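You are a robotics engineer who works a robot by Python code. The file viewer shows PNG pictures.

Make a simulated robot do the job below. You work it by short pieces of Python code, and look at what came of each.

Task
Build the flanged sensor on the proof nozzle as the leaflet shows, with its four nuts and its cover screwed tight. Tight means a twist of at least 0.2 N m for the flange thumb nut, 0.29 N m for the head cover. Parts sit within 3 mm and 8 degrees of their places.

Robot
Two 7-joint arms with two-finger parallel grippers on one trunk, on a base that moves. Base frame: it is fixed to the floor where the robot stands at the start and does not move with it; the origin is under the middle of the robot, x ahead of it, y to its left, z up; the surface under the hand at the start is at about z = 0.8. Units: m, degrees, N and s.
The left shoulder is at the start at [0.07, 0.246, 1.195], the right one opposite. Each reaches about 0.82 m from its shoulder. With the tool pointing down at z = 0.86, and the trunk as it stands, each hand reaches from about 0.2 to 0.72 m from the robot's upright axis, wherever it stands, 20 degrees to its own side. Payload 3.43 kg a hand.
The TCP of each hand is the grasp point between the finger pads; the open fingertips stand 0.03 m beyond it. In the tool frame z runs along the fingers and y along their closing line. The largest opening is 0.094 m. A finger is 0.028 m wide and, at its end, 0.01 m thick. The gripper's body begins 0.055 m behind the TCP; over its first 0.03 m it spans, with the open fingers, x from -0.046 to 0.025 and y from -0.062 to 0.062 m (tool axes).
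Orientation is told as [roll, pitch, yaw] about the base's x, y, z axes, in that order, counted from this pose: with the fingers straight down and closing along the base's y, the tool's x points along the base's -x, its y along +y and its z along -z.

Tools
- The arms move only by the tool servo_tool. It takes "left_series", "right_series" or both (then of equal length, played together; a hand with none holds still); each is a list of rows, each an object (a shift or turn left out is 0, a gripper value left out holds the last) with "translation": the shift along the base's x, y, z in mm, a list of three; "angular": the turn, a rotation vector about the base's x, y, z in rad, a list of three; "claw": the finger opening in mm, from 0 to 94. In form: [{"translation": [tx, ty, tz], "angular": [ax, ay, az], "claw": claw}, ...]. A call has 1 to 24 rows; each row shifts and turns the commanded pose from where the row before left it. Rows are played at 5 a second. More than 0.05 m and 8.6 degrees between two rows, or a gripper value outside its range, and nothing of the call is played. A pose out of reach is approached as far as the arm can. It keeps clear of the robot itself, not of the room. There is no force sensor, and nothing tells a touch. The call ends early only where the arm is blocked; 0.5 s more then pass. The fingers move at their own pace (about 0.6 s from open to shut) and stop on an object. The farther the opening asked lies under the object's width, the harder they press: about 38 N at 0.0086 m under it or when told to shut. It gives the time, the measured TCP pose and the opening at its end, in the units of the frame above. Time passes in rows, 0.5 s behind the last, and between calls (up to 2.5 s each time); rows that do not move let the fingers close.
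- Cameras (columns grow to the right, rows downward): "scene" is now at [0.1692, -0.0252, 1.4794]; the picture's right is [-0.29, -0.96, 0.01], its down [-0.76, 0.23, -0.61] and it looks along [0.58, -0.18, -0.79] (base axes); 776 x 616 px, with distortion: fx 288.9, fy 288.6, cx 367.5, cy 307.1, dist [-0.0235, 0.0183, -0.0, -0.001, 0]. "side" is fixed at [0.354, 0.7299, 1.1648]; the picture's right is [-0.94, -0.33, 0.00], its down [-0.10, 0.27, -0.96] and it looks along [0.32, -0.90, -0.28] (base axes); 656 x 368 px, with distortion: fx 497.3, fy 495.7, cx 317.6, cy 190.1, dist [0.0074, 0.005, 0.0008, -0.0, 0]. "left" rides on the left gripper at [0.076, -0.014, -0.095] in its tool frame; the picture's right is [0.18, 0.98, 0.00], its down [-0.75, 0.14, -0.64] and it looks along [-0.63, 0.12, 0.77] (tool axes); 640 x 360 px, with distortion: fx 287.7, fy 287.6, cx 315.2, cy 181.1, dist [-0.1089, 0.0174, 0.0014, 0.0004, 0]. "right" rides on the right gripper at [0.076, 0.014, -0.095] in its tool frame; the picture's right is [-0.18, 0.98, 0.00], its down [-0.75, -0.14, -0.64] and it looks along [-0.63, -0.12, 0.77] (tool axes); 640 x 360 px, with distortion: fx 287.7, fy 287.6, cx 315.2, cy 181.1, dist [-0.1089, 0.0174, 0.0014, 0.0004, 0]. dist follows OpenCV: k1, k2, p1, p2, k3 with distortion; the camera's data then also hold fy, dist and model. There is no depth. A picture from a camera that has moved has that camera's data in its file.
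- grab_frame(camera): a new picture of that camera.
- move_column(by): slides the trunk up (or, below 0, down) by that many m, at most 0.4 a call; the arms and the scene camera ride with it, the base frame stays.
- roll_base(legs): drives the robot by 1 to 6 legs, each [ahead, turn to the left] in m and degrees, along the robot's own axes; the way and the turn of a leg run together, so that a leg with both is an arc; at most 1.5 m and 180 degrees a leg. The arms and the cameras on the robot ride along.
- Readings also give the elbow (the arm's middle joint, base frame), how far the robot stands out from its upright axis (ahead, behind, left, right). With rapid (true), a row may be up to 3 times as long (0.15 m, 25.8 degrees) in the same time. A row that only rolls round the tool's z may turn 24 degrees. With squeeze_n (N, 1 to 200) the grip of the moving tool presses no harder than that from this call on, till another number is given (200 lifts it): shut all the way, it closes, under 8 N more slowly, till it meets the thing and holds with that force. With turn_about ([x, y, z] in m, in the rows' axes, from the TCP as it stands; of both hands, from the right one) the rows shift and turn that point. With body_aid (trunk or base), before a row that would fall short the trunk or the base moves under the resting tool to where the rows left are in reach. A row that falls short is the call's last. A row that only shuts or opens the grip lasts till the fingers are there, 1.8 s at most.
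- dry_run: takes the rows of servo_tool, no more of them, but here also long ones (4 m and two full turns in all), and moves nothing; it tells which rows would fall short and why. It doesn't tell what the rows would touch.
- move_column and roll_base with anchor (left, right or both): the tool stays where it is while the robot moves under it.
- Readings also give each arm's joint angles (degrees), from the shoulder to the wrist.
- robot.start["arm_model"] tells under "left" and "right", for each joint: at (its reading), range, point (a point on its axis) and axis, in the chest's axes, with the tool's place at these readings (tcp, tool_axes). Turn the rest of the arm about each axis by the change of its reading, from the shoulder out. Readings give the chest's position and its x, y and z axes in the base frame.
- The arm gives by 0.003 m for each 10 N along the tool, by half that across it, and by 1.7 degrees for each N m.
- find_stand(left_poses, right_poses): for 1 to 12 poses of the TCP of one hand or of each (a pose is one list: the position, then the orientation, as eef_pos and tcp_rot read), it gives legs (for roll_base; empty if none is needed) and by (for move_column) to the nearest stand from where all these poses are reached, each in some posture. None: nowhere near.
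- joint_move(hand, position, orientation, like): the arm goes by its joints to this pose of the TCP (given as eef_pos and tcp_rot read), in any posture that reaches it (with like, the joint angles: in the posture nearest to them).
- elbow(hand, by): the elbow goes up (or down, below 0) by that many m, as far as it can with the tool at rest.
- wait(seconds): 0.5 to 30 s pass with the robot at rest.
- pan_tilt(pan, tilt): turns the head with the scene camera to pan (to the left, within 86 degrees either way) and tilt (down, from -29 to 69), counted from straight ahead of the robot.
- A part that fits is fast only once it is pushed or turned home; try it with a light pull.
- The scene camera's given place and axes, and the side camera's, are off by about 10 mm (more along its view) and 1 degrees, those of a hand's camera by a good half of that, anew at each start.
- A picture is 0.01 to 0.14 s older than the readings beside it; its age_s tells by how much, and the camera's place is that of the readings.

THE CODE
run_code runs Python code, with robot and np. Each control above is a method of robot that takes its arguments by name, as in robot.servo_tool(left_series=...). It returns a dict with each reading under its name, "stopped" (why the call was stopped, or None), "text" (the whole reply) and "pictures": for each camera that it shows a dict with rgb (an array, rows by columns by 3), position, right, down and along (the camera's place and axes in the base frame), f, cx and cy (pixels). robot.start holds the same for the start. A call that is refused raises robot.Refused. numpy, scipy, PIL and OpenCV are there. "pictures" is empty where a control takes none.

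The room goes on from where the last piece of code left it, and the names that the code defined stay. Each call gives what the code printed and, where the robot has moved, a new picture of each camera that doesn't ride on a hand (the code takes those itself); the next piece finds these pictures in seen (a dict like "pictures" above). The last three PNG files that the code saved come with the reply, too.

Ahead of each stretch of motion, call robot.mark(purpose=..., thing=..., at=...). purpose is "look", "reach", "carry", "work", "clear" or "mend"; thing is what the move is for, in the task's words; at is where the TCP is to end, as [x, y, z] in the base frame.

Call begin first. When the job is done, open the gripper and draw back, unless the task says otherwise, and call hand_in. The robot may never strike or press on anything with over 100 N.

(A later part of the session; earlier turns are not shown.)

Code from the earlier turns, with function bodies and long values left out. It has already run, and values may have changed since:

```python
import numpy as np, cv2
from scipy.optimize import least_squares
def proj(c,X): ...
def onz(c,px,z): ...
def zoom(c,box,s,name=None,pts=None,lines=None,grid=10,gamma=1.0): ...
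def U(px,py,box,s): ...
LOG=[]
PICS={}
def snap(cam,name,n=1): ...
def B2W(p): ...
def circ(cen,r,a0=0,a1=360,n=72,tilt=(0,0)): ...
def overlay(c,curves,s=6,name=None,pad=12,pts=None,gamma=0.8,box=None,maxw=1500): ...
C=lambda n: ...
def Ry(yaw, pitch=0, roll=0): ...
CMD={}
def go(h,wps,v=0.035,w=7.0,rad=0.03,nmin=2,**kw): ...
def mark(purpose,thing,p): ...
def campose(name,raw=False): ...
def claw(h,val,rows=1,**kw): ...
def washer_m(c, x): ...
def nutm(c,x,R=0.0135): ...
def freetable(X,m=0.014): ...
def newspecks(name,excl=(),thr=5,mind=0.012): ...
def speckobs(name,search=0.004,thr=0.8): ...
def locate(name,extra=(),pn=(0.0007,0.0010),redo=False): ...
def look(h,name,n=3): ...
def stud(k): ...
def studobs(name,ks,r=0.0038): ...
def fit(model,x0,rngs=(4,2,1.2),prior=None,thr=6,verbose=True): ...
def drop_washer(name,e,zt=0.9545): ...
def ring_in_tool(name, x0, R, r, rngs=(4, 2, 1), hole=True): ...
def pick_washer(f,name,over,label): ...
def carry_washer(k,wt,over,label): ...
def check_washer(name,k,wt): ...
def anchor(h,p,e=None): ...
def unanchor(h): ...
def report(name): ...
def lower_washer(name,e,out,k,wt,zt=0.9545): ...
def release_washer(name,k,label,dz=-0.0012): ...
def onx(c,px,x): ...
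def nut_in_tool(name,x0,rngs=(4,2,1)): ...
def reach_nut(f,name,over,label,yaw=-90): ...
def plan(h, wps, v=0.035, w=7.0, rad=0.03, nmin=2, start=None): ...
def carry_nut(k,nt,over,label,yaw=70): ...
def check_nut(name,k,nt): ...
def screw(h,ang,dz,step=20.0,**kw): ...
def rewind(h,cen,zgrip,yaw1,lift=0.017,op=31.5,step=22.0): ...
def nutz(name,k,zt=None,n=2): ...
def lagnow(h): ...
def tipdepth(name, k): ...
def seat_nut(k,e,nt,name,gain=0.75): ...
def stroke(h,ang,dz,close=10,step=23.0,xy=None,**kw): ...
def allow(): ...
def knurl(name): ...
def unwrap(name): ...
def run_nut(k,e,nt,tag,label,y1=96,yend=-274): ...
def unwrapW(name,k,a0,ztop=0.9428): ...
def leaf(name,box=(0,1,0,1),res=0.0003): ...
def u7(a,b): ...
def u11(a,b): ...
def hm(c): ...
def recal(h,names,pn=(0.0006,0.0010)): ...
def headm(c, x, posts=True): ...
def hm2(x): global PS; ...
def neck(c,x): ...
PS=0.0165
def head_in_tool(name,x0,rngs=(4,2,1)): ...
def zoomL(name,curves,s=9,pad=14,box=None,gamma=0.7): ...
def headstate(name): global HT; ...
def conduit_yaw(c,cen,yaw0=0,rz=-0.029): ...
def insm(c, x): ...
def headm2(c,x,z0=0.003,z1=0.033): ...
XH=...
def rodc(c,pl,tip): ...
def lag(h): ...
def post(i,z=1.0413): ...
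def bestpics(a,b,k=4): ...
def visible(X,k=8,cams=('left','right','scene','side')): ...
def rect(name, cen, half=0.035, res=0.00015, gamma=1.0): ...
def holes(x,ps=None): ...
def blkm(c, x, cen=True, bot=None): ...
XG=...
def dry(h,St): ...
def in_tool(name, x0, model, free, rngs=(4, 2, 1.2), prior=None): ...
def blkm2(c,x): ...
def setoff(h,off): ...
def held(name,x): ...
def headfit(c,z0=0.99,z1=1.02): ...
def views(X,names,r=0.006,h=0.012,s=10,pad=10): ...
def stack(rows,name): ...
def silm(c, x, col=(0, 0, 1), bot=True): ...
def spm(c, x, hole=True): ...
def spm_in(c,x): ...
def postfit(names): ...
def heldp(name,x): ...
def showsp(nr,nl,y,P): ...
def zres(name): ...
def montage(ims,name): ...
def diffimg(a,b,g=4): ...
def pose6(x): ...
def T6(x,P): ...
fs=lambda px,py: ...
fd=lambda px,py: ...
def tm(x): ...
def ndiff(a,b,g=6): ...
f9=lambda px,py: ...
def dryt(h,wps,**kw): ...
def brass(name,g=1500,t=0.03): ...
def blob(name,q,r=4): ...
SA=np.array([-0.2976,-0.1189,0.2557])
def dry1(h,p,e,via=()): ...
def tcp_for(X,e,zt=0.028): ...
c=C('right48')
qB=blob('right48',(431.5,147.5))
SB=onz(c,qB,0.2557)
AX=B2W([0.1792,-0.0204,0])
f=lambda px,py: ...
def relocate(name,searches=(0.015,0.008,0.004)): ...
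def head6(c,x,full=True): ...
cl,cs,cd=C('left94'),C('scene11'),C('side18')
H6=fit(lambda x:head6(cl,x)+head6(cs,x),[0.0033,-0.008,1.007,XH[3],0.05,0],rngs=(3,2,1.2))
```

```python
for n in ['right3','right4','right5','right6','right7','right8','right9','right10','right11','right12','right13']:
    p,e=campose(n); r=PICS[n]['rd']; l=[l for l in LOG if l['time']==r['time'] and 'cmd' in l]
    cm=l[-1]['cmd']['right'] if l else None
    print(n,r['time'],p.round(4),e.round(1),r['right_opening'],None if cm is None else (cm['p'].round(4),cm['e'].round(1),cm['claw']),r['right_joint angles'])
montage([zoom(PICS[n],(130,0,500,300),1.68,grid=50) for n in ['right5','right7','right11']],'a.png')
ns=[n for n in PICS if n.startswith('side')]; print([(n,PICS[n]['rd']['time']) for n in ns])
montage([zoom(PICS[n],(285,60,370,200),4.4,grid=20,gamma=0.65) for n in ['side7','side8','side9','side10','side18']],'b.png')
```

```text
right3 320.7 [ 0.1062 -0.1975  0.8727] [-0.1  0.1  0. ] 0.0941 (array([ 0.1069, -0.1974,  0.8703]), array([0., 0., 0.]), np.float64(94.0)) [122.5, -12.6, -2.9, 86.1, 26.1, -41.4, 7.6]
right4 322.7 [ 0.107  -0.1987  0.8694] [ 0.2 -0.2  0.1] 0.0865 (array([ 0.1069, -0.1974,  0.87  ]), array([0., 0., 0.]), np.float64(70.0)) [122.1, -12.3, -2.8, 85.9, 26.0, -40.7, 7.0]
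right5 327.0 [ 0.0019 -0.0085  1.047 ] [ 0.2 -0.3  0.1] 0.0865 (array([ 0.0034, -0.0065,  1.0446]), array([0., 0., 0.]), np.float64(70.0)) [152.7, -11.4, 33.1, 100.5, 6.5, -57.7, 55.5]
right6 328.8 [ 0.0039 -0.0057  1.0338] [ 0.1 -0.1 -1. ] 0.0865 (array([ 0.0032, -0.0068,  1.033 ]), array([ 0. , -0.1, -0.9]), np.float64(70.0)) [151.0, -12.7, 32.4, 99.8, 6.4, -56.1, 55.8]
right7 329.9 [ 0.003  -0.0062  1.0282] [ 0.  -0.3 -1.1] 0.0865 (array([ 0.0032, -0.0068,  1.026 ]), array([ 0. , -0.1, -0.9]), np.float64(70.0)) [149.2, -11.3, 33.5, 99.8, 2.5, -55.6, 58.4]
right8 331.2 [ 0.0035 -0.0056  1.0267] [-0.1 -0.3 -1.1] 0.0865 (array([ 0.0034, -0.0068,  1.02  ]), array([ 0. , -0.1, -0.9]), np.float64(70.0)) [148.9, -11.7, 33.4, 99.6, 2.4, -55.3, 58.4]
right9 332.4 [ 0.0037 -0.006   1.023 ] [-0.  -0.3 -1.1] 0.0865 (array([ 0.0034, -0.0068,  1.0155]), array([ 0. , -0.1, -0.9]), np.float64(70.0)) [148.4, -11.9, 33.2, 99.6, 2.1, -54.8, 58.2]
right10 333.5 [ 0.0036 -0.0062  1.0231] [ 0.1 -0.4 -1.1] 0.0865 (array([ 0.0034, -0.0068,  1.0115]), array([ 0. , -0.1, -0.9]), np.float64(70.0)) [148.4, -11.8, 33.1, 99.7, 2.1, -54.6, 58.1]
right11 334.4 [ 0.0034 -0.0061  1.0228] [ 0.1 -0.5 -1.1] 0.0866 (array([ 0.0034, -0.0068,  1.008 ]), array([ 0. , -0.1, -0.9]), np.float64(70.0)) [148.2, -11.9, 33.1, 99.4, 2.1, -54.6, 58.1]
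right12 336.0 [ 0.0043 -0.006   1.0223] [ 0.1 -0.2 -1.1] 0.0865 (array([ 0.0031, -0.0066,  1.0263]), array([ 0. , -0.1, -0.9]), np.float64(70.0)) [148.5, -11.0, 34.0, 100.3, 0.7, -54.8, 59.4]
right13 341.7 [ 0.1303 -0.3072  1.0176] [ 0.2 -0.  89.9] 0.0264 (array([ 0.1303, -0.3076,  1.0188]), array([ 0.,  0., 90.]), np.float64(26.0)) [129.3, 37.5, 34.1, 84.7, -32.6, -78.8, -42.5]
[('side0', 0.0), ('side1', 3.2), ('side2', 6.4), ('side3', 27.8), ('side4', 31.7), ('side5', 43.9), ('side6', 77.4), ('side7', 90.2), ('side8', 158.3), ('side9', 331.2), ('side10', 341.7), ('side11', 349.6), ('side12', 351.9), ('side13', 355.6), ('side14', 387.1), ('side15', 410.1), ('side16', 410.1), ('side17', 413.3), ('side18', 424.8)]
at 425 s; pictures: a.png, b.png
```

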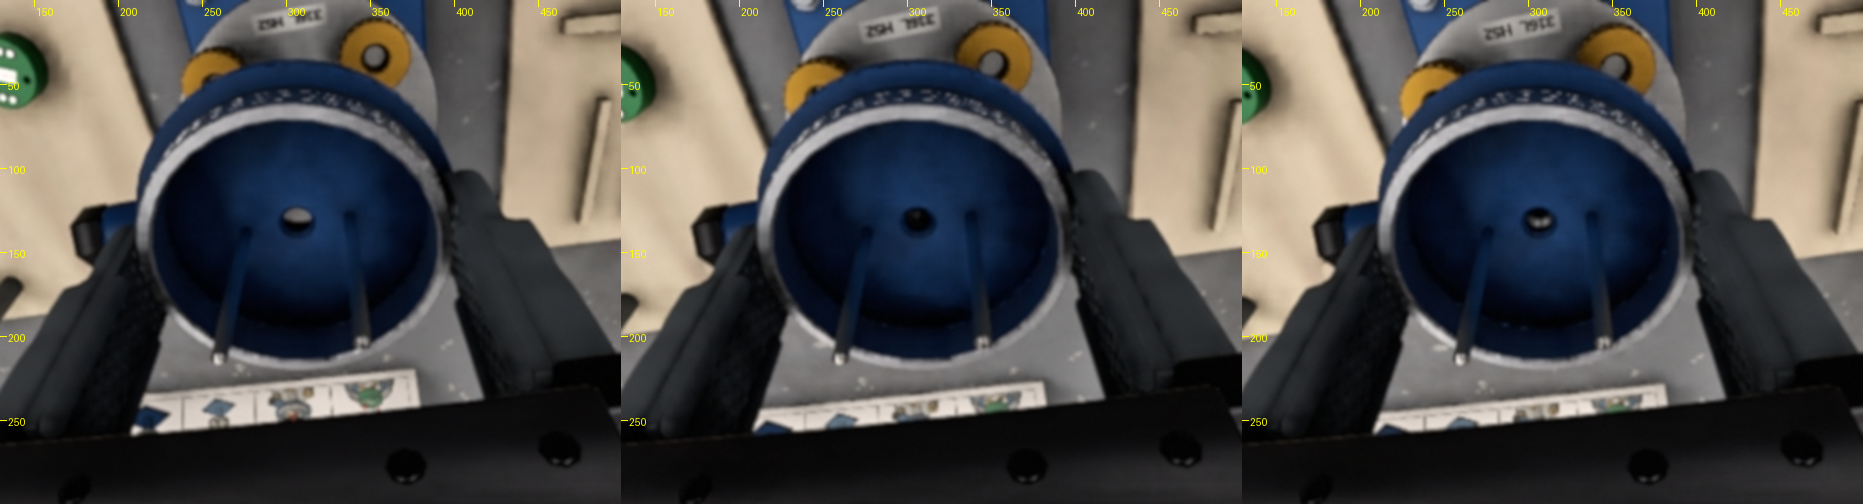

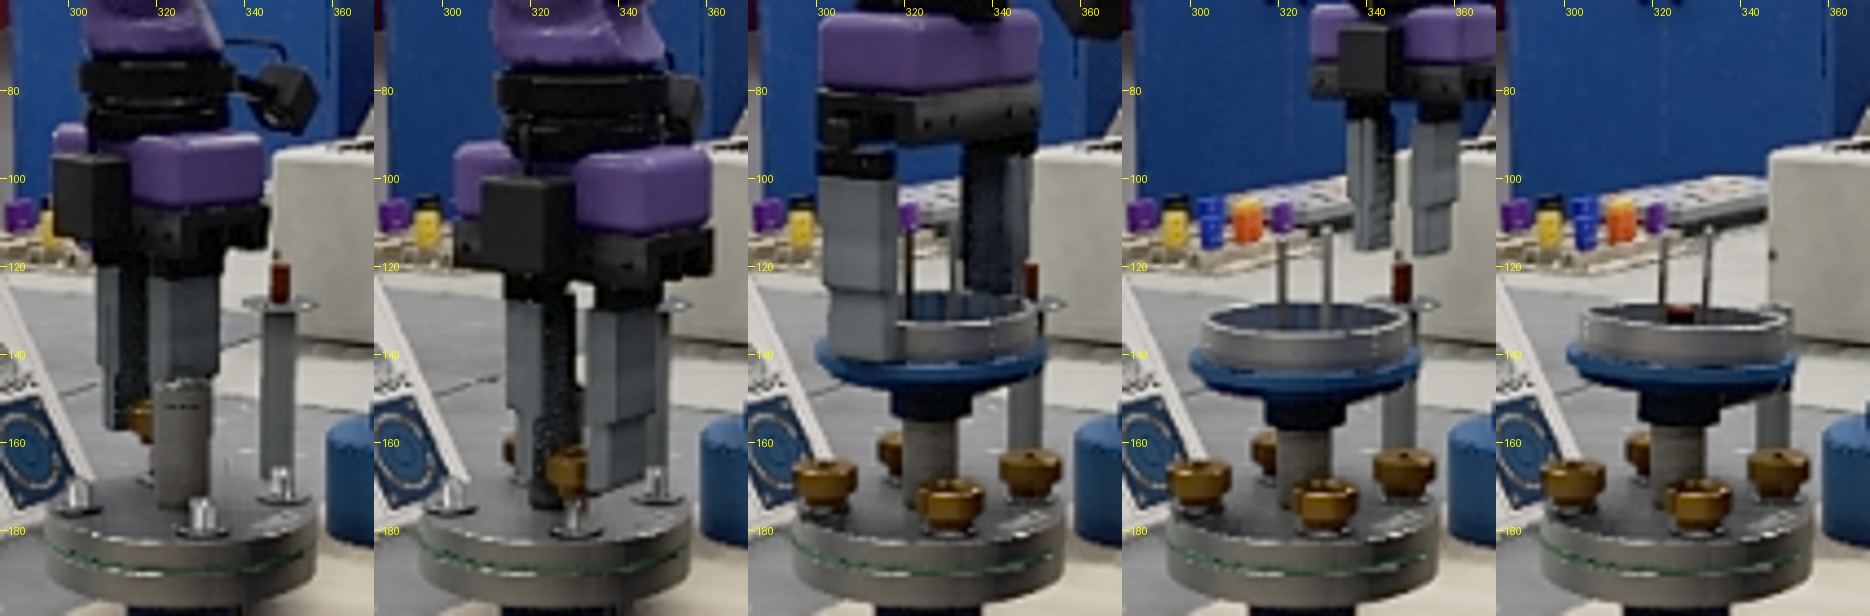

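```python
Rh,th=pose6(H6); eh=np.array([np.degrees(H6[4]),np.degrees(H6[5]),-0.9])
tgrip=th+Rh@[0,0,0.0175]; thov=th+Rh@[0,0,0.0175+0.019]; print(tgrip,thov)
OFF0=np.array([-0.0036,0.0,0.002]); setoff('right',OFF0)
wps=[dict(p=[-0.10,-0.42,1.0],yaw=70,claw=50,rad=0.1),dict(p=[-0.005,-0.10,1.105],yaw=12,claw=90,rad=0.06),dict(p=th+Rh@[0,0,0.09],e=eh,claw=94,rad=0.015),dict(p=thov,v=0.02)]
print(dryt('right',wps,v=0.045))
mark('mend','head',tgrip)
go('right',wps,v=0.045,w=8)
c=look('right','right49'); cl=look('left','left95')
H6b=fit(lambda x:head6(c,np.r_[x[:2],H6[2],x[2],H6[4:]]),H6[[0,1,3]],rngs=(3,2,1.2)); print(H6b[:2],np.degrees(H6b[2]))
x=np.r_[H6b[:2],H6[2],H6b[2],H6[4:]]
montage([overlay(c,[m[1] for m in head6(c,x)],4,pad=40),zoomL('left95',[m[1] for m in head6(cl,H6)],s=6,pad=30)],'a.png')
```

```text
[ 0.0023 -0.0103  1.0237] [ 0.0021 -0.0115  1.0427]
every row is in reach
right t=430.4 cmd [ 0.0021 -0.0115  1.0427] [ 3.4 -0.7 -0.9] | meas-cmd [ 1.2 -1.6 -0.4] [-0.2  0.1  0. ] open 0.0922 j [153.7, -11.5, 31.0, 102.6, 10.3, -53.3, 50.1]
located (23, np.float64(0.11073767775972077)) right49 pose [ 0.0032 -0.0129  1.0423] [ 3.22 -0.5  -0.93] | pose-cmd [ 1.2 -1.5 -0.4] abs [-2.4 -1.5  1.6]
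located (23, np.float64(0.09815055425737662)) left95 pose [0.0671 0.1413 1.0985] [  -0.26  -35.26 -109.28] | pose-cmd [ 0.1  1.7 -1.5] abs [-1.5  2.1 -1.3]
fit n [53, 69, 5, 8, 9, 8] med|r| 0.38
[ 0.0031 -0.009 ] -1.1799757117320453
at 430 s; pictures: scene, side, a.png
```

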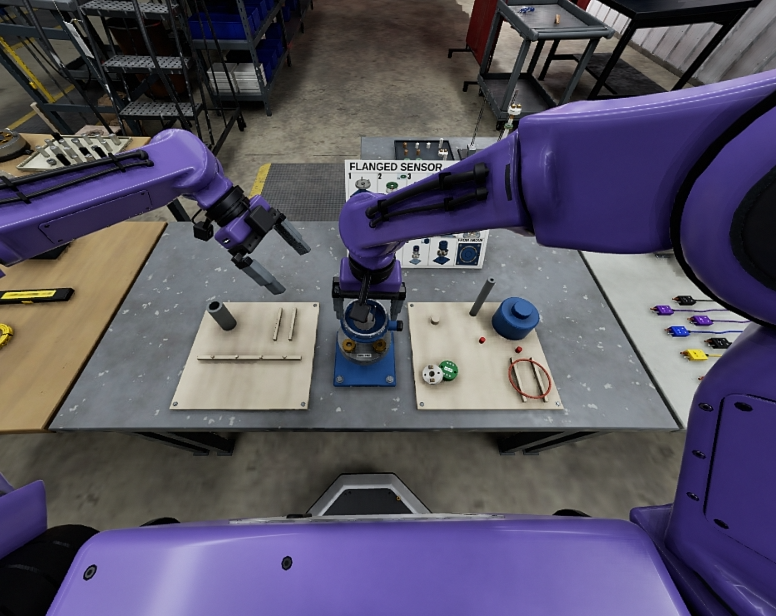

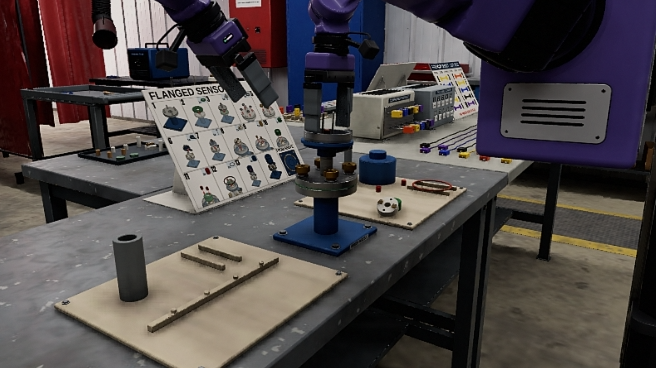

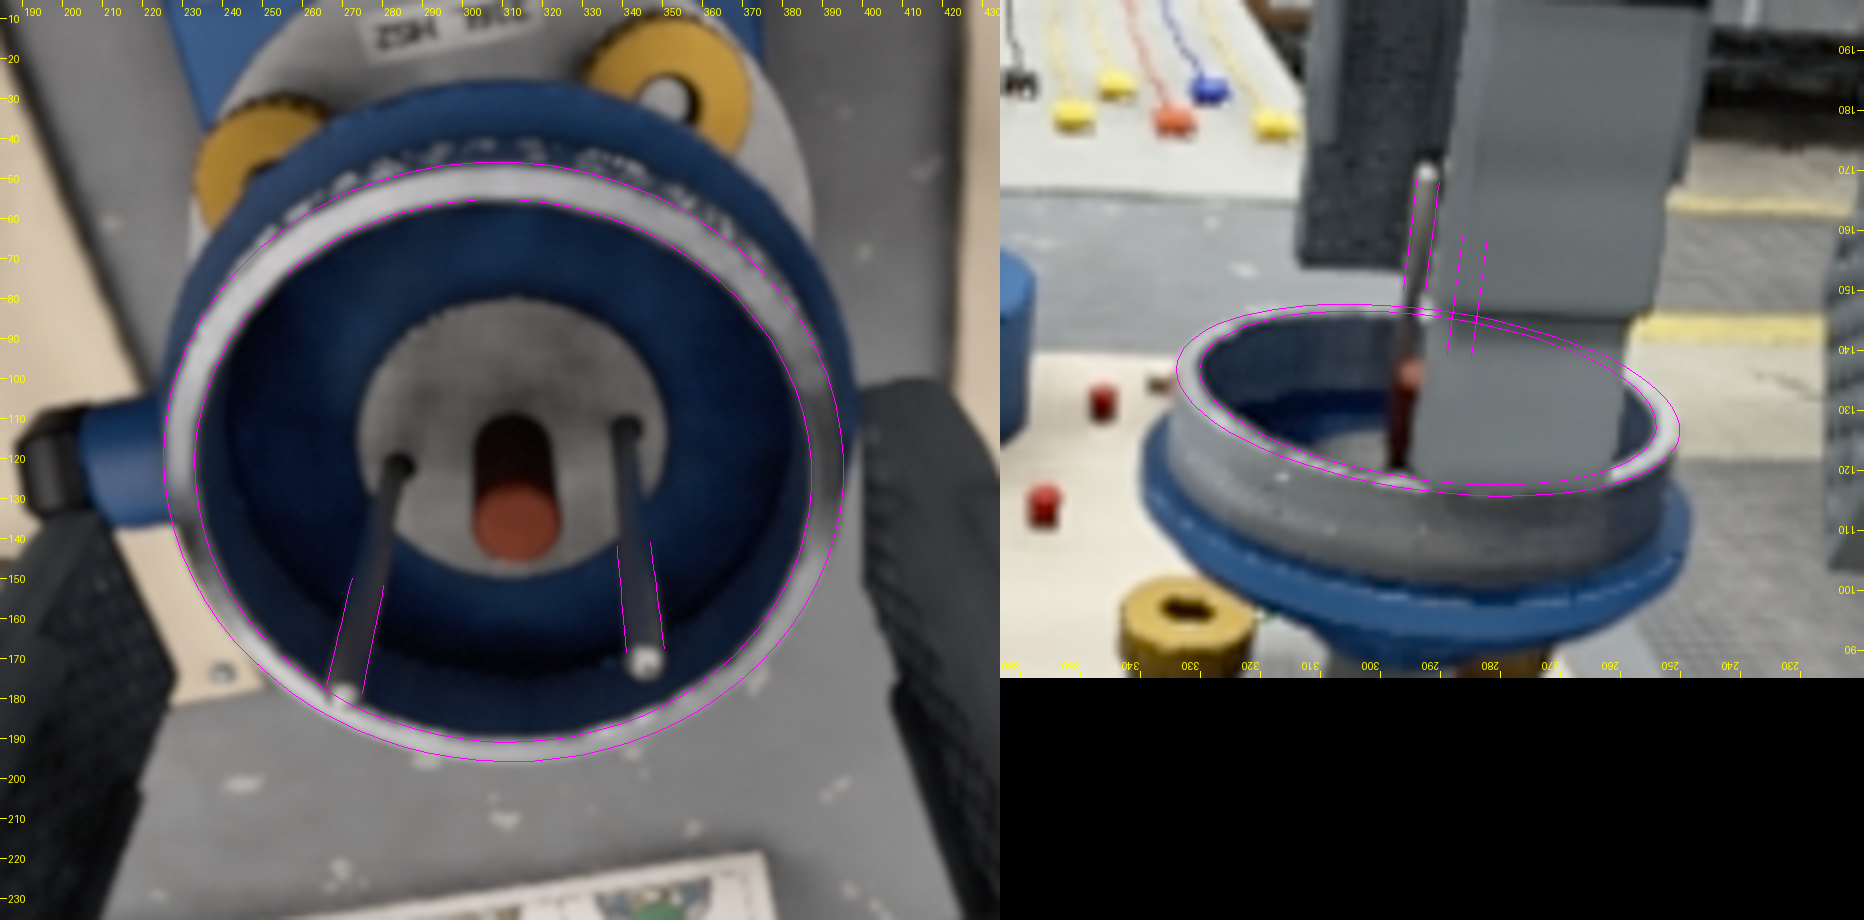

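```python
p,e=campose('right49'); anchor('right',p-np.array([0.0002,-0.0002,0]))
tg=np.array([0.0031,-0.009,H6[2]])+Rh@[0,0,0.0175]
go('right',[dict(p=tg+Rh@[0,0,0.014],rad=0.002,v=0.004),dict(p=tg)],v=0.008)
claw('right',70,squeeze_n=200)
c=look('right','right50')
go('right',[dict(p=[0.0034,-0.0063,1.0235],e=[0,0,-0.9],rad=0.001),dict(d=[0,0,0.004])],v=0.002,w=1.0)
c=look('right','right51'); cl=look('left','left96')
x=fit(lambda x:[(cl,T6(x,circ([0,0,0],0.0439,-60,60)),dict(pol=-1)),(cl,T6(x,circ([0,0,0],0.0439,150,230)),dict(pol=-1))]+head6(c,x),np.r_[0.0033,-0.0063,1.009,XH[3],0,0],rngs=(3,2,1.2)); print(x[:3],np.degrees(x[3:]))
montage([overlay(c,[m[1] for m in head6(c,x)],4,pad=40),zoomL('left96',[m[1] for m in head6(cl,x)],s=6,pad=30)],'a.png')
```

```text
right t=432.1 cmd [ 0.0029 -0.01    1.0237] [ 3.4 -0.7 -0.9] | meas-cmd [ 0.9 -0.  -0.1] [-0.2  0.2  0. ] open 0.0922 j [150.0, -10.7, 31.9, 102.6, 5.0, -50.5, 52.6]
right t=432.6 cmd [ 0.0029 -0.01    1.0237] [ 3.4 -0.7 -0.9] | meas-cmd [ 0.3  2.1 -2.3] [-0.2  0.1 -0.1] open 0.0867 j [150.1, -10.9, 31.9, 102.5, 5.0, -50.5, 52.8]
located (17, np.float64(0.14203262435464153)) right50 pose [ 0.0034 -0.0094  1.0224] [ 3.14 -0.46 -0.96] | pose-cmd [ 0.5  0.7 -1.3] abs [-2.1 -0.6  0.4]
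right t=434.4 cmd [ 0.0034 -0.0063  1.0275] [ 0.   0.  -0.9] | meas-cmd [ 1.   1.3 -6.1] [-0.1  0.3 -0.1] open 0.0867 j [148.6, -12.0, 33.2, 99.6, 2.9, -55.6, 58.2]
located (13, np.float64(0.1730764516017206)) right51 pose [ 0.0039 -0.0061  1.0221] [-0.27  0.38 -1.03] | pose-cmd [ 0.5  0.2 -5.4] abs [-2.1 -1.1 -3.8]
located (17, np.float64(0.15176872150685516)) left96 pose [0.0677 0.1406 1.0984] [  -0.32  -35.14 -109.23] | pose-cmd [ 0.7  0.9 -1.6] abs [-0.9  1.3 -1.4]
fit n [70, 35, 42, 65, 4, 10, 8, 8] med|r| 0.19
[ 0.0031 -0.0064  1.0064] [ 1.2292 -0.394   0.2923]
at 434 s; pictures: scene, side, a.png
```

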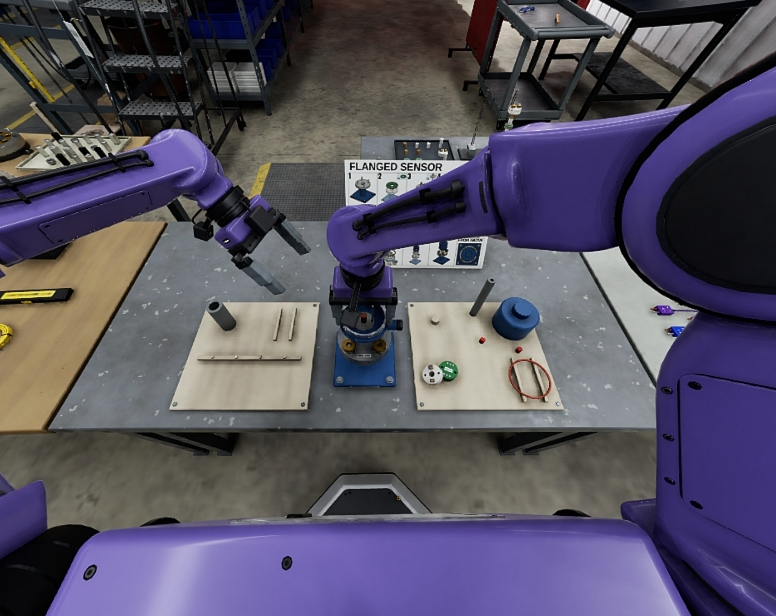

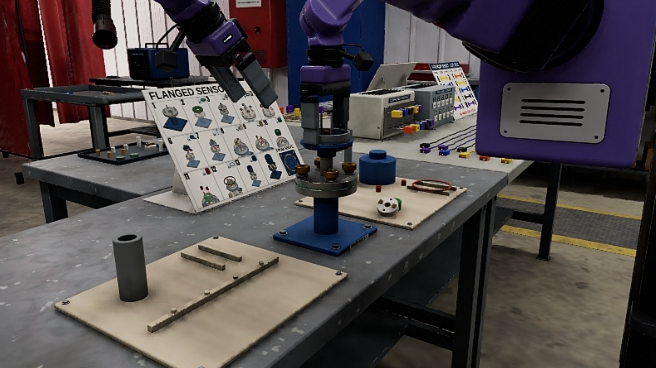

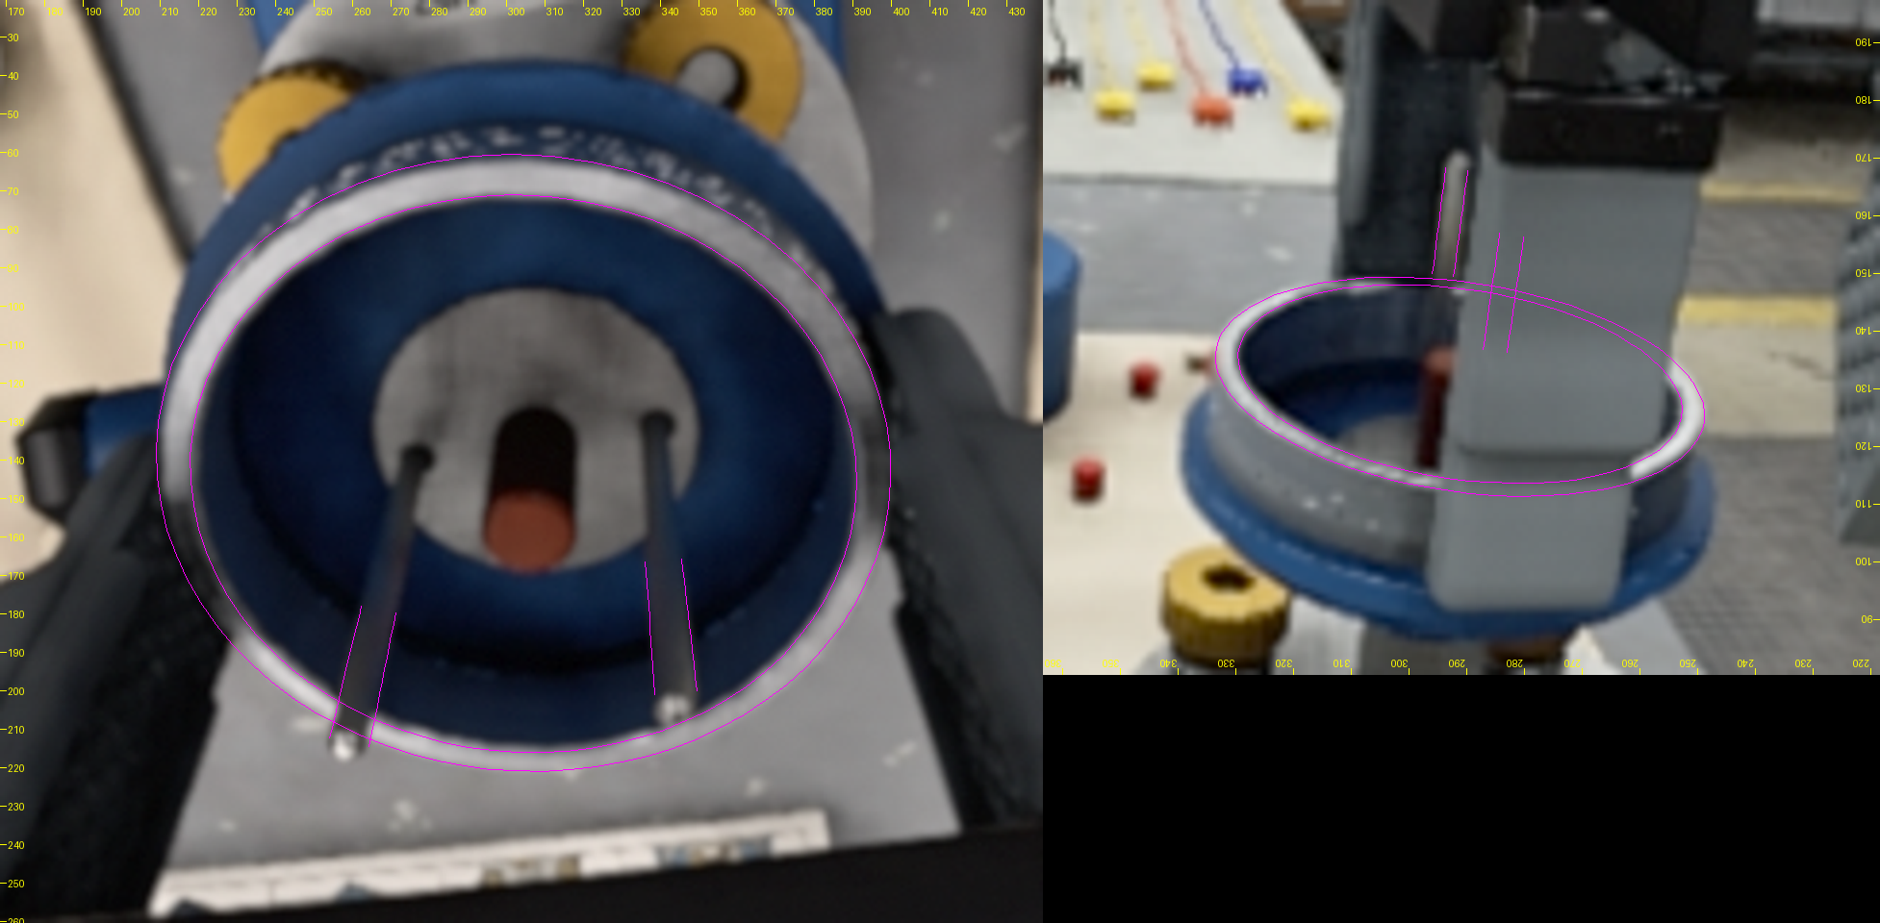

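```python
mark('work','head',[0.0034,-0.0063,1.022])
go('right',[dict(p=[0.003,-0.0064,1.011])],v=0.005)
look('right','right52')
go('right',[dict(p=[0.003,-0.0064,1.0225])],v=0.008)
c=look('right','right53'); cl=look('left','left97'); snap('scene','scene12',4)
x=fit(lambda x:[(cl,T6(x,circ([0,0,0],0.0439,-60,60)),dict(pol=-1)),(cl,T6(x,circ([0,0,0],0.0439,150,230)),dict(pol=-1))]+head6(c,x),np.r_[0.0033,-0.0063,1.006,0,0,0],rngs=(3,2,1.2)); print(x[:3],np.degrees(x[3:]))
c0=C('right12'); x0=fit(lambda x:head6(c0,np.r_[x[:2],1.0058,x[2],0,0]),[0.0033,-0.0063,XH[3]],rngs=(3,2,1.2)); print('first time',x0[:2],np.degrees(x0[2]))
x1=fit(lambda x:head6(c,np.r_[x[:2],1.0058,x[2],0,0]),[0.0033,-0.0063,XH[3]],rngs=(3,2,1.2)); print('now',x1[:2],np.degrees(x1[2]))
# leaning block
cs=C('scene11'); cr=C('right46'); cd=C('side18')
def blk6(c,x,hs=(1,-1)): return [(c,T6(x,circ([0,0,0],0.0064,n=24)),dict(pol=1))]+[(c,T6(x,circ([0,s*PS,0],0.0023,n=12)),dict(pol=1)) for s in hs]
fs=lambda px,py:U(px,py,(320,270),4); fd=lambda px,py:U(px-1000,py,(290,110),4.5); fr=lambda px,py:U(px,py,(0,0),2.5)
cs8=C('scene8'); locate('scene8'); cs8=C('scene8')
obs=[(cr,[0,-PS,0],fr(864,274)),(cr,[0,0,0],fr(885,299)),(cr,[0,PS,0],fr(906,322)),(cs8,[0,PS,0],fs(423,420)),(cs8,[0,0,0],fs(450,416)),(cs8,[0,-PS,0],fs(477,412)),(cd,[0,0,0],fd(1439,426)),(cd,[0,PS,0],fd(1423,449)),(cd,[0,-PS,0],fd(1455,402)),(cd,[0.0148,0,0.005],fd(1407,409)),(cd,[-0.0148,0,0.005],fd(1469,428)),(cr,[0.0148,0,0.0065],fr(850,343))]
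r=least_squares(lambda x:np.concatenate([proj(c,T6(x,P))[0]-q for c,P,q in obs]),[-0.05,-0.165,0.83,0,-0.4,0],x_scale=[1e-3]*3+[.02]*3); B6=r.x; print('block',B6[:3],np.degrees(B6[3:]),r.fun.round(1))
B6=fit(lambda x:blk6(cr,x)+blk6(cs,x)+blk6(cd,x)+[(cs,T6(x,circ([0,0,0],0.0228,-60,240,n=40)),dict(pol=-1))],B6,rngs=(1.5,1)); print('block',B6[:3],np.degrees(B6[3:]))
XG=fit(lambda x:[(cr,circ(x[:3],x[4],130,420,n=50),{})]+blkm(cr,x,False)[1:]+[(cs,circ(x[:3],x[4],160,400,n=40),{})]+blkm(cs,x,False)[1:],XG,rngs=(3,2,1.2),prior=[1,1,0.0002,1,0.0003,0.001,0.0003]); print('transmitter',XG,np.degrees(XG[3]))
cur=[T6(B6,circ([0,0,0],0.0228)),T6(B6,circ([0,0,-0.014],0.0228))]+[m[1] for m in blk6(cr,B6)]+[(m[1],(0,255,255)) for m in blkm(cr,XG,False)]
print('block bottom z',cur[1][:,2].min(),cur[1][:,2].max())
montage([overlay(cr,cur,5),overlay(cs,cur,12),overlay(cd,cur,12)],'a.png')
```

```text
right t=435.8 cmd [ 0.003  -0.0064  1.011 ] [ 0.   0.  -0.9] | meas-cmd [ 1.2  1.7 10. ] [-0.4  0.  -0.2] open 0.0867 j [148.1, -12.4, 32.9, 99.0, 2.9, -55.5, 58.0]
located (13, np.float64(0.18071960967731077)) right52 pose [ 0.0037 -0.0059  1.0216] [-0.41  0.06 -1.07] | pose-cmd [ 0.7  0.5 10.6] abs [-1.9 -0.8 12.2]
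right t=437.3 cmd [ 0.003  -0.0064  1.0225] [ 0.   0.  -0.9] | meas-cmd [ 1.2  1.6 -1.5] [-0.4  0.1 -0.2] open 0.0867 j [148.7, -12.3, 33.1, 99.7, 2.9, -55.2, 58.0]
located (13, np.float64(0.15990193339767764)) right53 pose [ 0.0038 -0.006   1.0216] [-0.38  0.09 -1.06] | pose-cmd [ 0.8  0.4 -0.9] abs [-1.9 -0.9  0.7]
located (23, np.float64(0.1645195646656829)) left97 pose [0.0676 0.1413 1.099 ] [  -0.34  -35.21 -109.23] | pose-cmd [ 0.6  1.6 -1. ] abs [-1.   2.  -0.8]
fit n [71, 34, 44, 64, 4, 12, 8, 9] med|r| 0.25
[ 0.0032 -0.0063  1.0059] [-0.056  -0.5177  0.0351]
fit n [47, 66, 2, 8, 8, 7] med|r| 0.41
first time [ 0.0036 -0.006 ] 2.5359599575106424
fit n [49, 65, 4, 12, 9, 9] med|r| 0.33
now [ 0.0032 -0.0061] -0.028314462404041216
block [-0.0515 -0.1645  0.8302] [ -2.1147 -29.3299  -3.1137] [-0.4 -0.1  0.1  0.2 -0.5  0.1 -0.1  0.3 -0.1  0.3 -0.1  0.4 -0.  -0.2  0.1 -0.  -0.2 -0.1  0.6  0.3 -0.8 -0.6  0.6 -0.2]
fit n [24, 12, 12, 24, 12, 12, 24, 12, 12, 34] med|r| 0.11
block [-0.0514 -0.1643  0.83  ] [ -1.2664 -30.4208  -8.1101]
fit n [20, 7, 3, 18, 9, 5] med|r| 0.57
transmitter [-0.0402 -0.2016  0.8263 -0.4371  0.0225  0.0062  0.0026] -25.042350250713977
block bottom z 0.806191447277407 0.829996710348371
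at 437 s; pictures: scene, side, a.png
```

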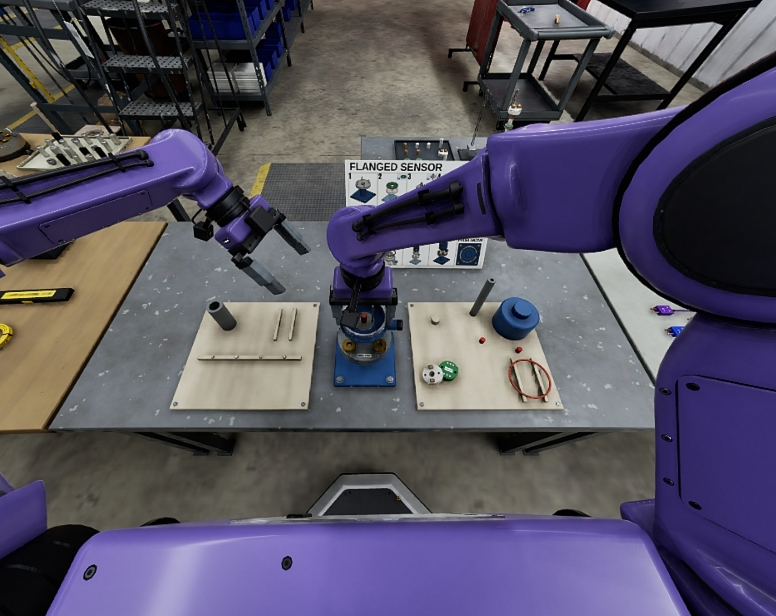

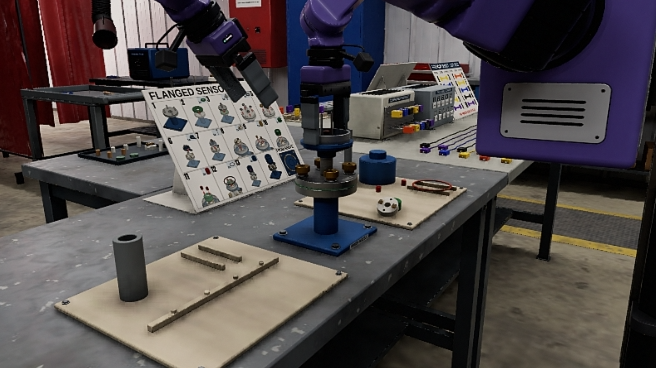

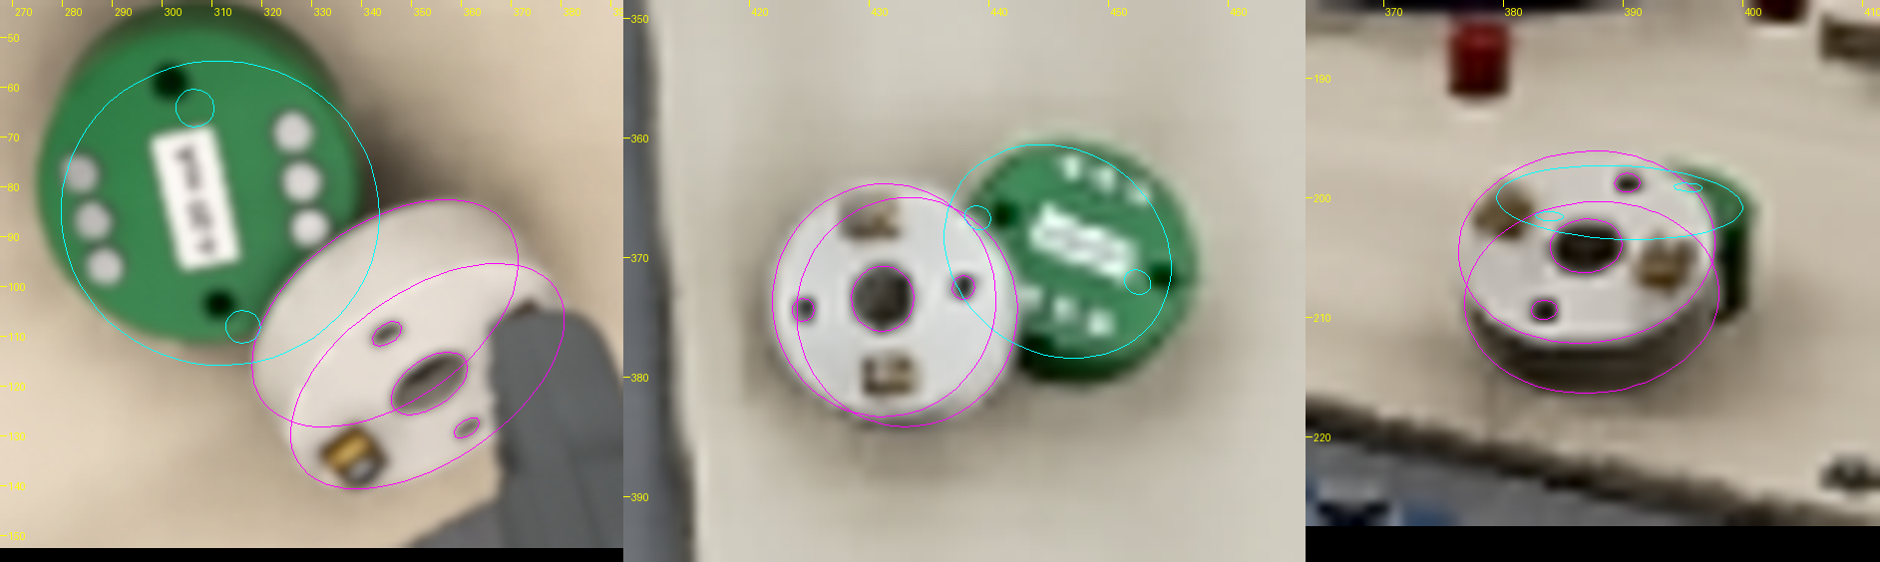

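```python
q=onz(cr,np.array([(301.6,58.8),(311.5,103.5)]),0.8263); x0=XG.copy(); x0[:2]=q.mean(0)[:2]; d=q[1]-q[0]; x0[3]=np.arctan2(-d[0],d[1]); x0[6]=0.0023
XG=fit(lambda x:[(cr,circ(x[:3],x[4],130,420,n=50),{})]+blkm(cr,x,False)[1:]+blkm(cs,x,False)[1:],x0,rngs=(2,1.2),prior=[1,1,0.0002,1,0.0003,0.001,0.0003]); print('transmitter',XG,np.degrees(XG[3]))
ax=np.array([B6[4],B6[5]]); ax/=-np.linalg.norm(ax); yb=np.degrees(np.arctan2(ax[0],-ax[1])); dd=np.array([-ax[1],ax[0],0]); print(ax,yb,dd)
bc=T6(B6,[0,0,-0.007])[0]; print(bc)
mark('clear','head',[0.003,-0.0064,1.09])
claw('right',94,quiet=True)
go('right',[dict(p=[0.003,-0.0064,1.09])],v=0.03,quiet=True)
c=look('right','right54'); cl=look('left','left98'); snap('scene','scene13',4); locate('scene13')
H6=fit(lambda x:head6(cl,x)+head6(c,x),[0.0033,-0.0063,1.0058,XH[3],0,0],rngs=(3,2,1.2)); print('head',H6[:3],np.degrees(H6[3:]))
montage([overlay(c,[m[1] for m in head6(c,H6)],5,pad=20),zoomL('left98',[m[1] for m in head6(cl,H6)],s=7,pad=20)],'b.png')
assert np.abs(np.degrees(H6[4:])).max()<1.5 and abs(H6[2]-1.0058)<0.0015
unanchor('right')
tg=np.r_[bc[:2],0.851]
wps=[dict(p=[-0.045,-0.175,1.085],yaw=yb-25,claw=62,rad=0.05),dict(p=[tg[0],tg[1]-0.006,0.98],yaw=yb,claw=58,rad=0.03),dict(p=[tg[0],tg[1],0.885],v=0.028)]
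print(dryt('right',wps))
mark('mend','terminal block',tg)
go('right',wps,v=0.04,w=8.3)
c=look('right','right55')
B7=fit(lambda x:blk6(c,np.r_[x[:2],B6[2:]]),B6[:2],rngs=(4,2,1.2)); print(B7,B6[:2])
B7=np.r_[B7,B6[2:]]
overlay(c,[T6(B7,circ([0,0,0],0.0228)),T6(B7,circ([0,0,-0.014],0.0228))]+[m[1] for m in blk6(c,B7)]+[(m[1],(0,255,255)) for m in blkm(c,XG,False)],5,'a.png',pad=60)
```

```text
fit n [46, 16, 16, 14, 15] med|r| 0.22
transmitter [-0.0396 -0.2065  0.8263 -0.4406  0.0225  0.0062  0.0023] -25.244088295591716
[0.9663 0.2576] 104.92773029018146 [-0.2576  0.9663  0.    ]
[-0.0504 -0.1678  0.8241]
located (25, np.float64(0.1341236110545768)) right54 pose [ 0.0044 -0.0074  1.0881] [-0.42  0.16 -1.01] | pose-cmd [ 1.4 -1.  -1.9] abs [-1.2 -2.2 -0.2]
located (24, np.float64(0.15365154746188564)) left98 pose [0.0675 0.1408 1.0989] [  -0.35  -35.21 -109.23] | pose-cmd [ 0.5  1.1 -1.1] abs [-1.1  1.5 -0.9]
fit n [71, 71, 10, 11, 12, 5, 67, 72, 7, 7, 12, 10] med|r| 0.25
head [ 0.0036 -0.0063  1.0063] [-1.7927 -0.5243  0.4909]
every row is in reach
right t=444.2 cmd [-0.0504 -0.1678  0.885 ] [  0.    0.  104.9] | meas-cmd [ 1.7 -1.5  1.3] [ 0.1  0.  -0. ] open 0.0578 j [126.1, 26.5, 30.1, 122.6, -67.6, -46.6, -18.2]
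located (11, np.float64(0.13344631190855216)) right55 pose [-0.0485 -0.1695  0.8859] [  0.06   0.06 104.91] | pose-cmd [ 1.9 -1.7  0.9] abs [-1.5 -1.6  2.5]
fit n [24, 12, 12] med|r| 0.19
[-0.0513 -0.1644] [-0.0514 -0.1643]
at 444 s; pictures: scene, side, b.png, a.png
```

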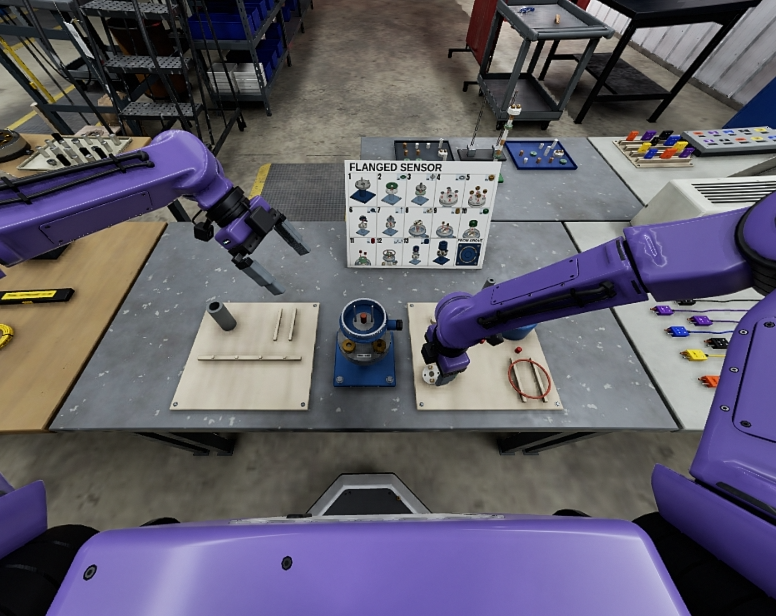

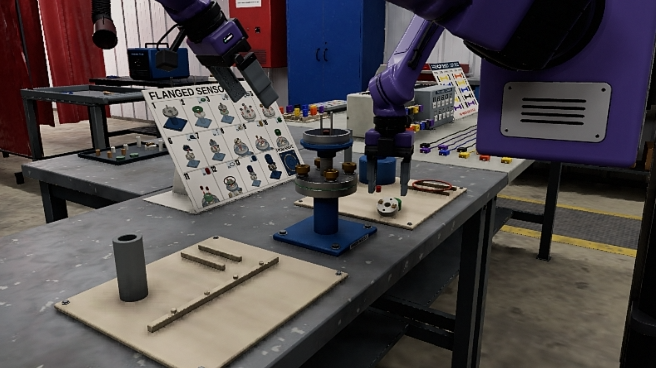

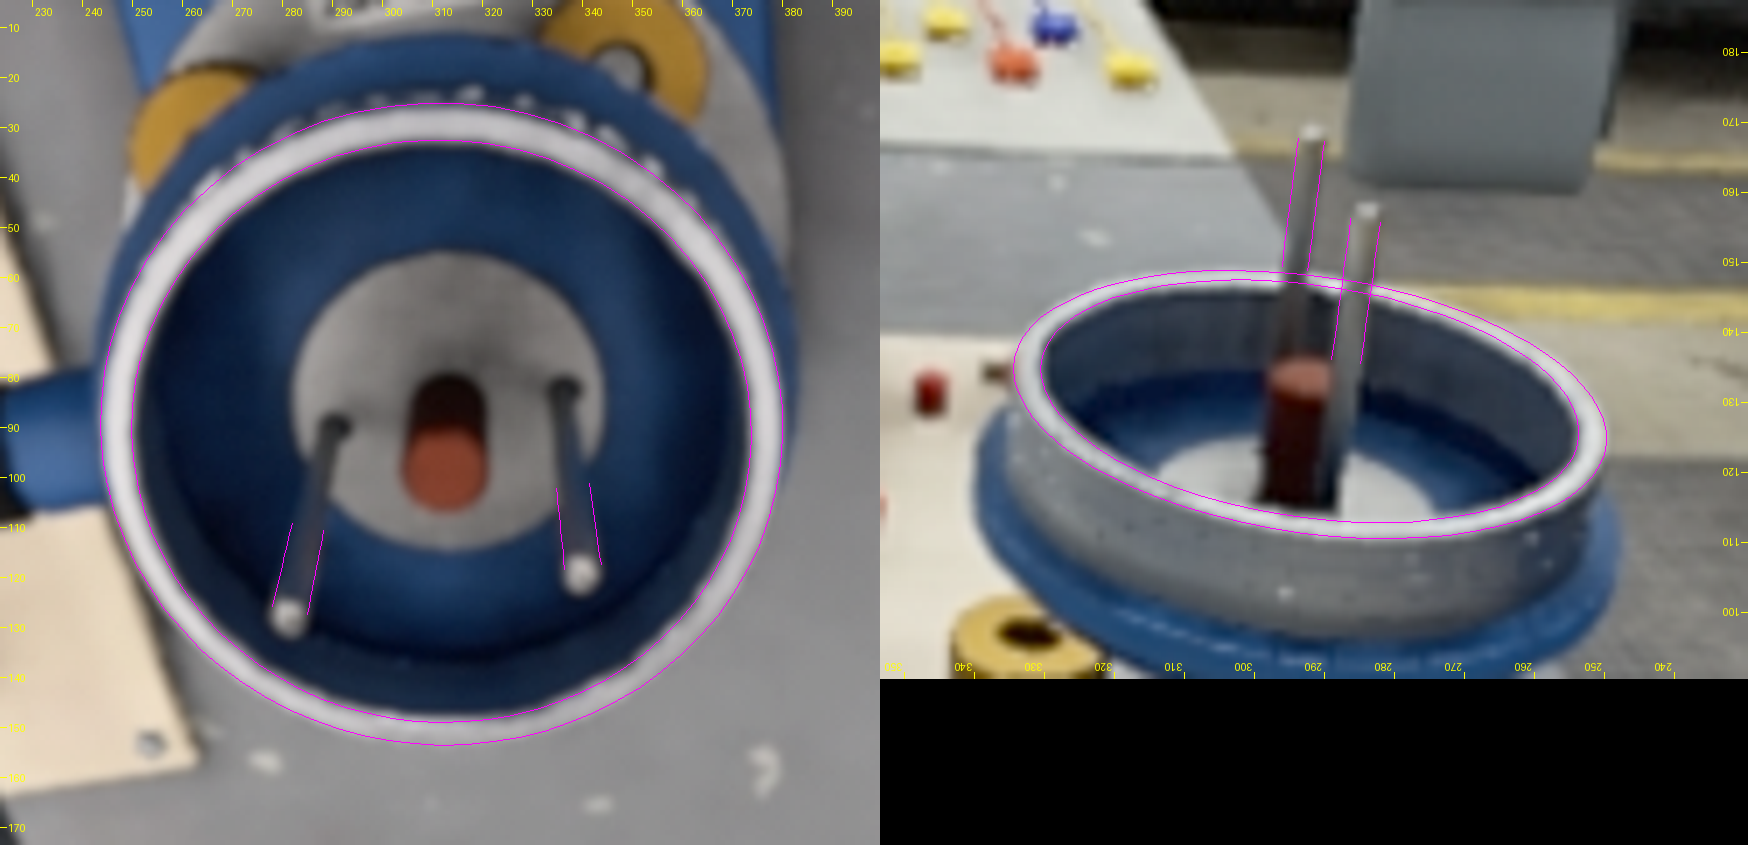

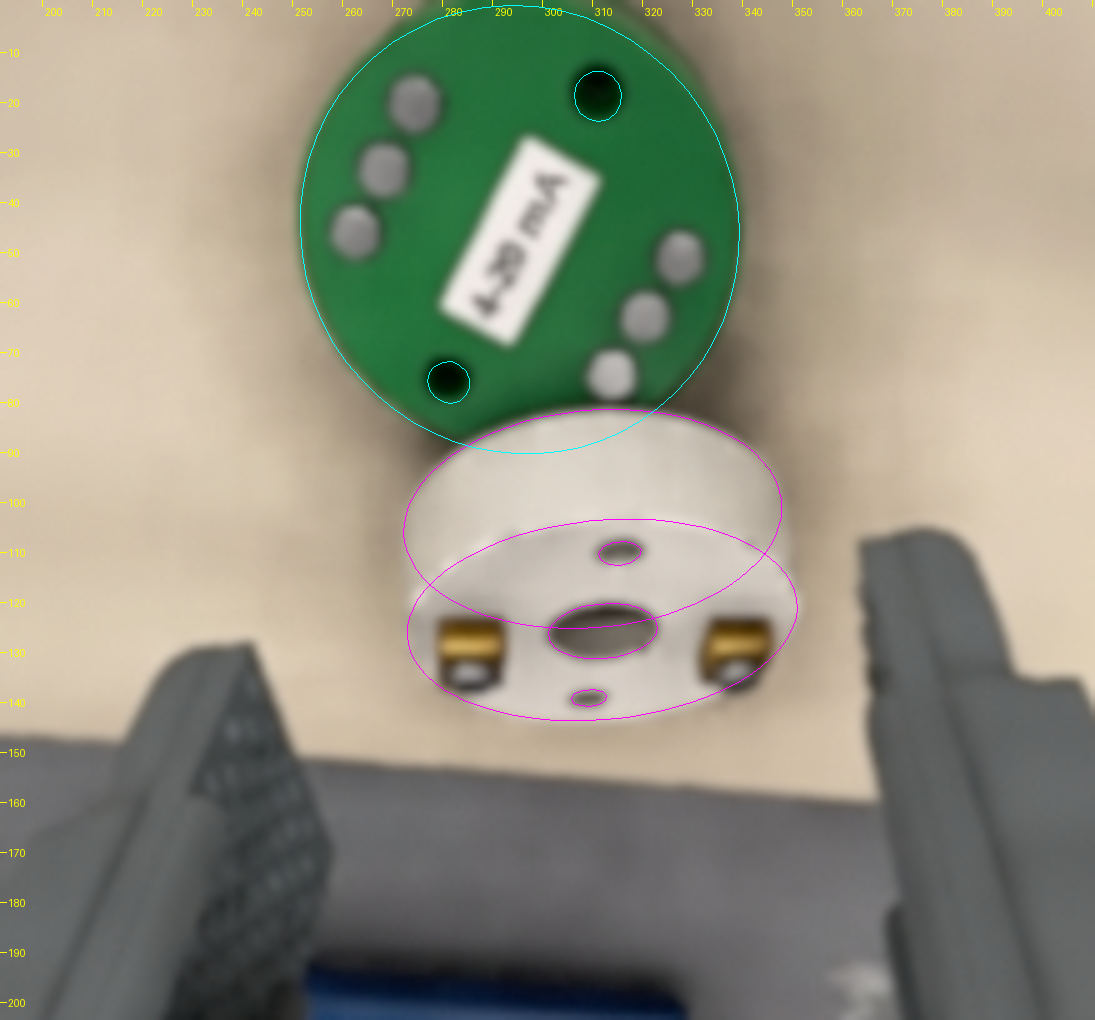

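```python
print('tray edge',onz(c,(310,155),0.8066))
p,e=campose('right55'); anchor('right',p,e)
go('right',[dict(p=[bc[0],bc[1],0.851],e=[0,0,yb],claw=55)],v=0.015)
claw('right',0,squeeze_n=9)
go('right',[dict(d=dd*0.003+[0,0,0.003],rad=0.002),dict(d=dd*0.008,rad=0.003),dict(d=[0,0,-0.0132])],v=0.004)
c=look('right','right56'); snap('side','side19',3)
claw('right',53)
c=look('right','right57')
x0=np.r_[CMD['right']['p'][:2],0.8206,0,0.0228,0.0066,0.0023]
xw=fit(lambda x:blkm(c,np.r_[x[:2],0.8206,x[2],x0[4:]])[1:],x0[[0,1,3]],rngs=(7,4,2,1.2)); xw=np.r_[xw[:2],0.8206,xw[2],x0[4:]]; print(xw,np.degrees(xw[3]))
montage([zoom(PICS['right56'],(220,60,400,220),4.5),overlay(c,[m[1] for m in blkm(c,xw)],4.5,box=(220,60,400,220))],'a.png')
```

```text
tray edge [-0.0519 -0.1274  0.8066]
right t=445.5 cmd [-0.0504 -0.1678  0.851 ] [  0.    0.  104.9] | meas-cmd [-0.9  1.5 -1.3] [-0.2 -0.1 -0.1] open 0.0563 j [121.1, 22.9, 28.3, 120.1, -74.0, -41.3, -15.2]
right t=446.7 cmd [-0.0504 -0.1678  0.851 ] [  0.    0.  104.9] | meas-cmd [-0.4  1.6 -1.5] [ 0.2 -0.2 -0. ] open 0.0452 j [120.9, 23.0, 28.4, 119.8, -73.2, -41.6, -15.8]
right t=449.0 cmd [-0.0532 -0.1572  0.8408] [  0.    0.  104.9] | meas-cmd [-1.7  2.  -0.7] [-0.2  0.1 -0.2] open 0.0453 j [119.6, 20.1, 28.9, 119.3, -75.1, -40.5, -12.3]
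located (6, np.float64(0.2146580351645166)) right56 pose [-0.0542 -0.1555  0.8404] [ -0.1    0.17 104.75] | pose-cmd [-1.   1.7 -0.4] abs [-2.5  0.1  2.1]
right t=449.6 cmd [-0.0532 -0.1572  0.8408] [  0.    0.  104.9] | meas-cmd [-0.8  1.  -1.1] [ 0.1 -0.1 -0.3] open 0.0534 j [119.4, 20.3, 28.9, 119.1, -74.7, -40.5, -13.0]
located (6, np.float64(0.17043268001359776)) right57 pose [-0.0538 -0.1556  0.8394] [  0.09  -0.02 104.76] | pose-cmd [-0.5  1.6 -1.4] abs [-2.  -0.1  1. ]
fit n [16, 16, 30] med|r| 0.14
[-0.0539 -0.1564  0.8206  0.003   0.0228  0.0066  0.0023] 0.17426590545578138
at 450 s; pictures: scene, side, a.png
```

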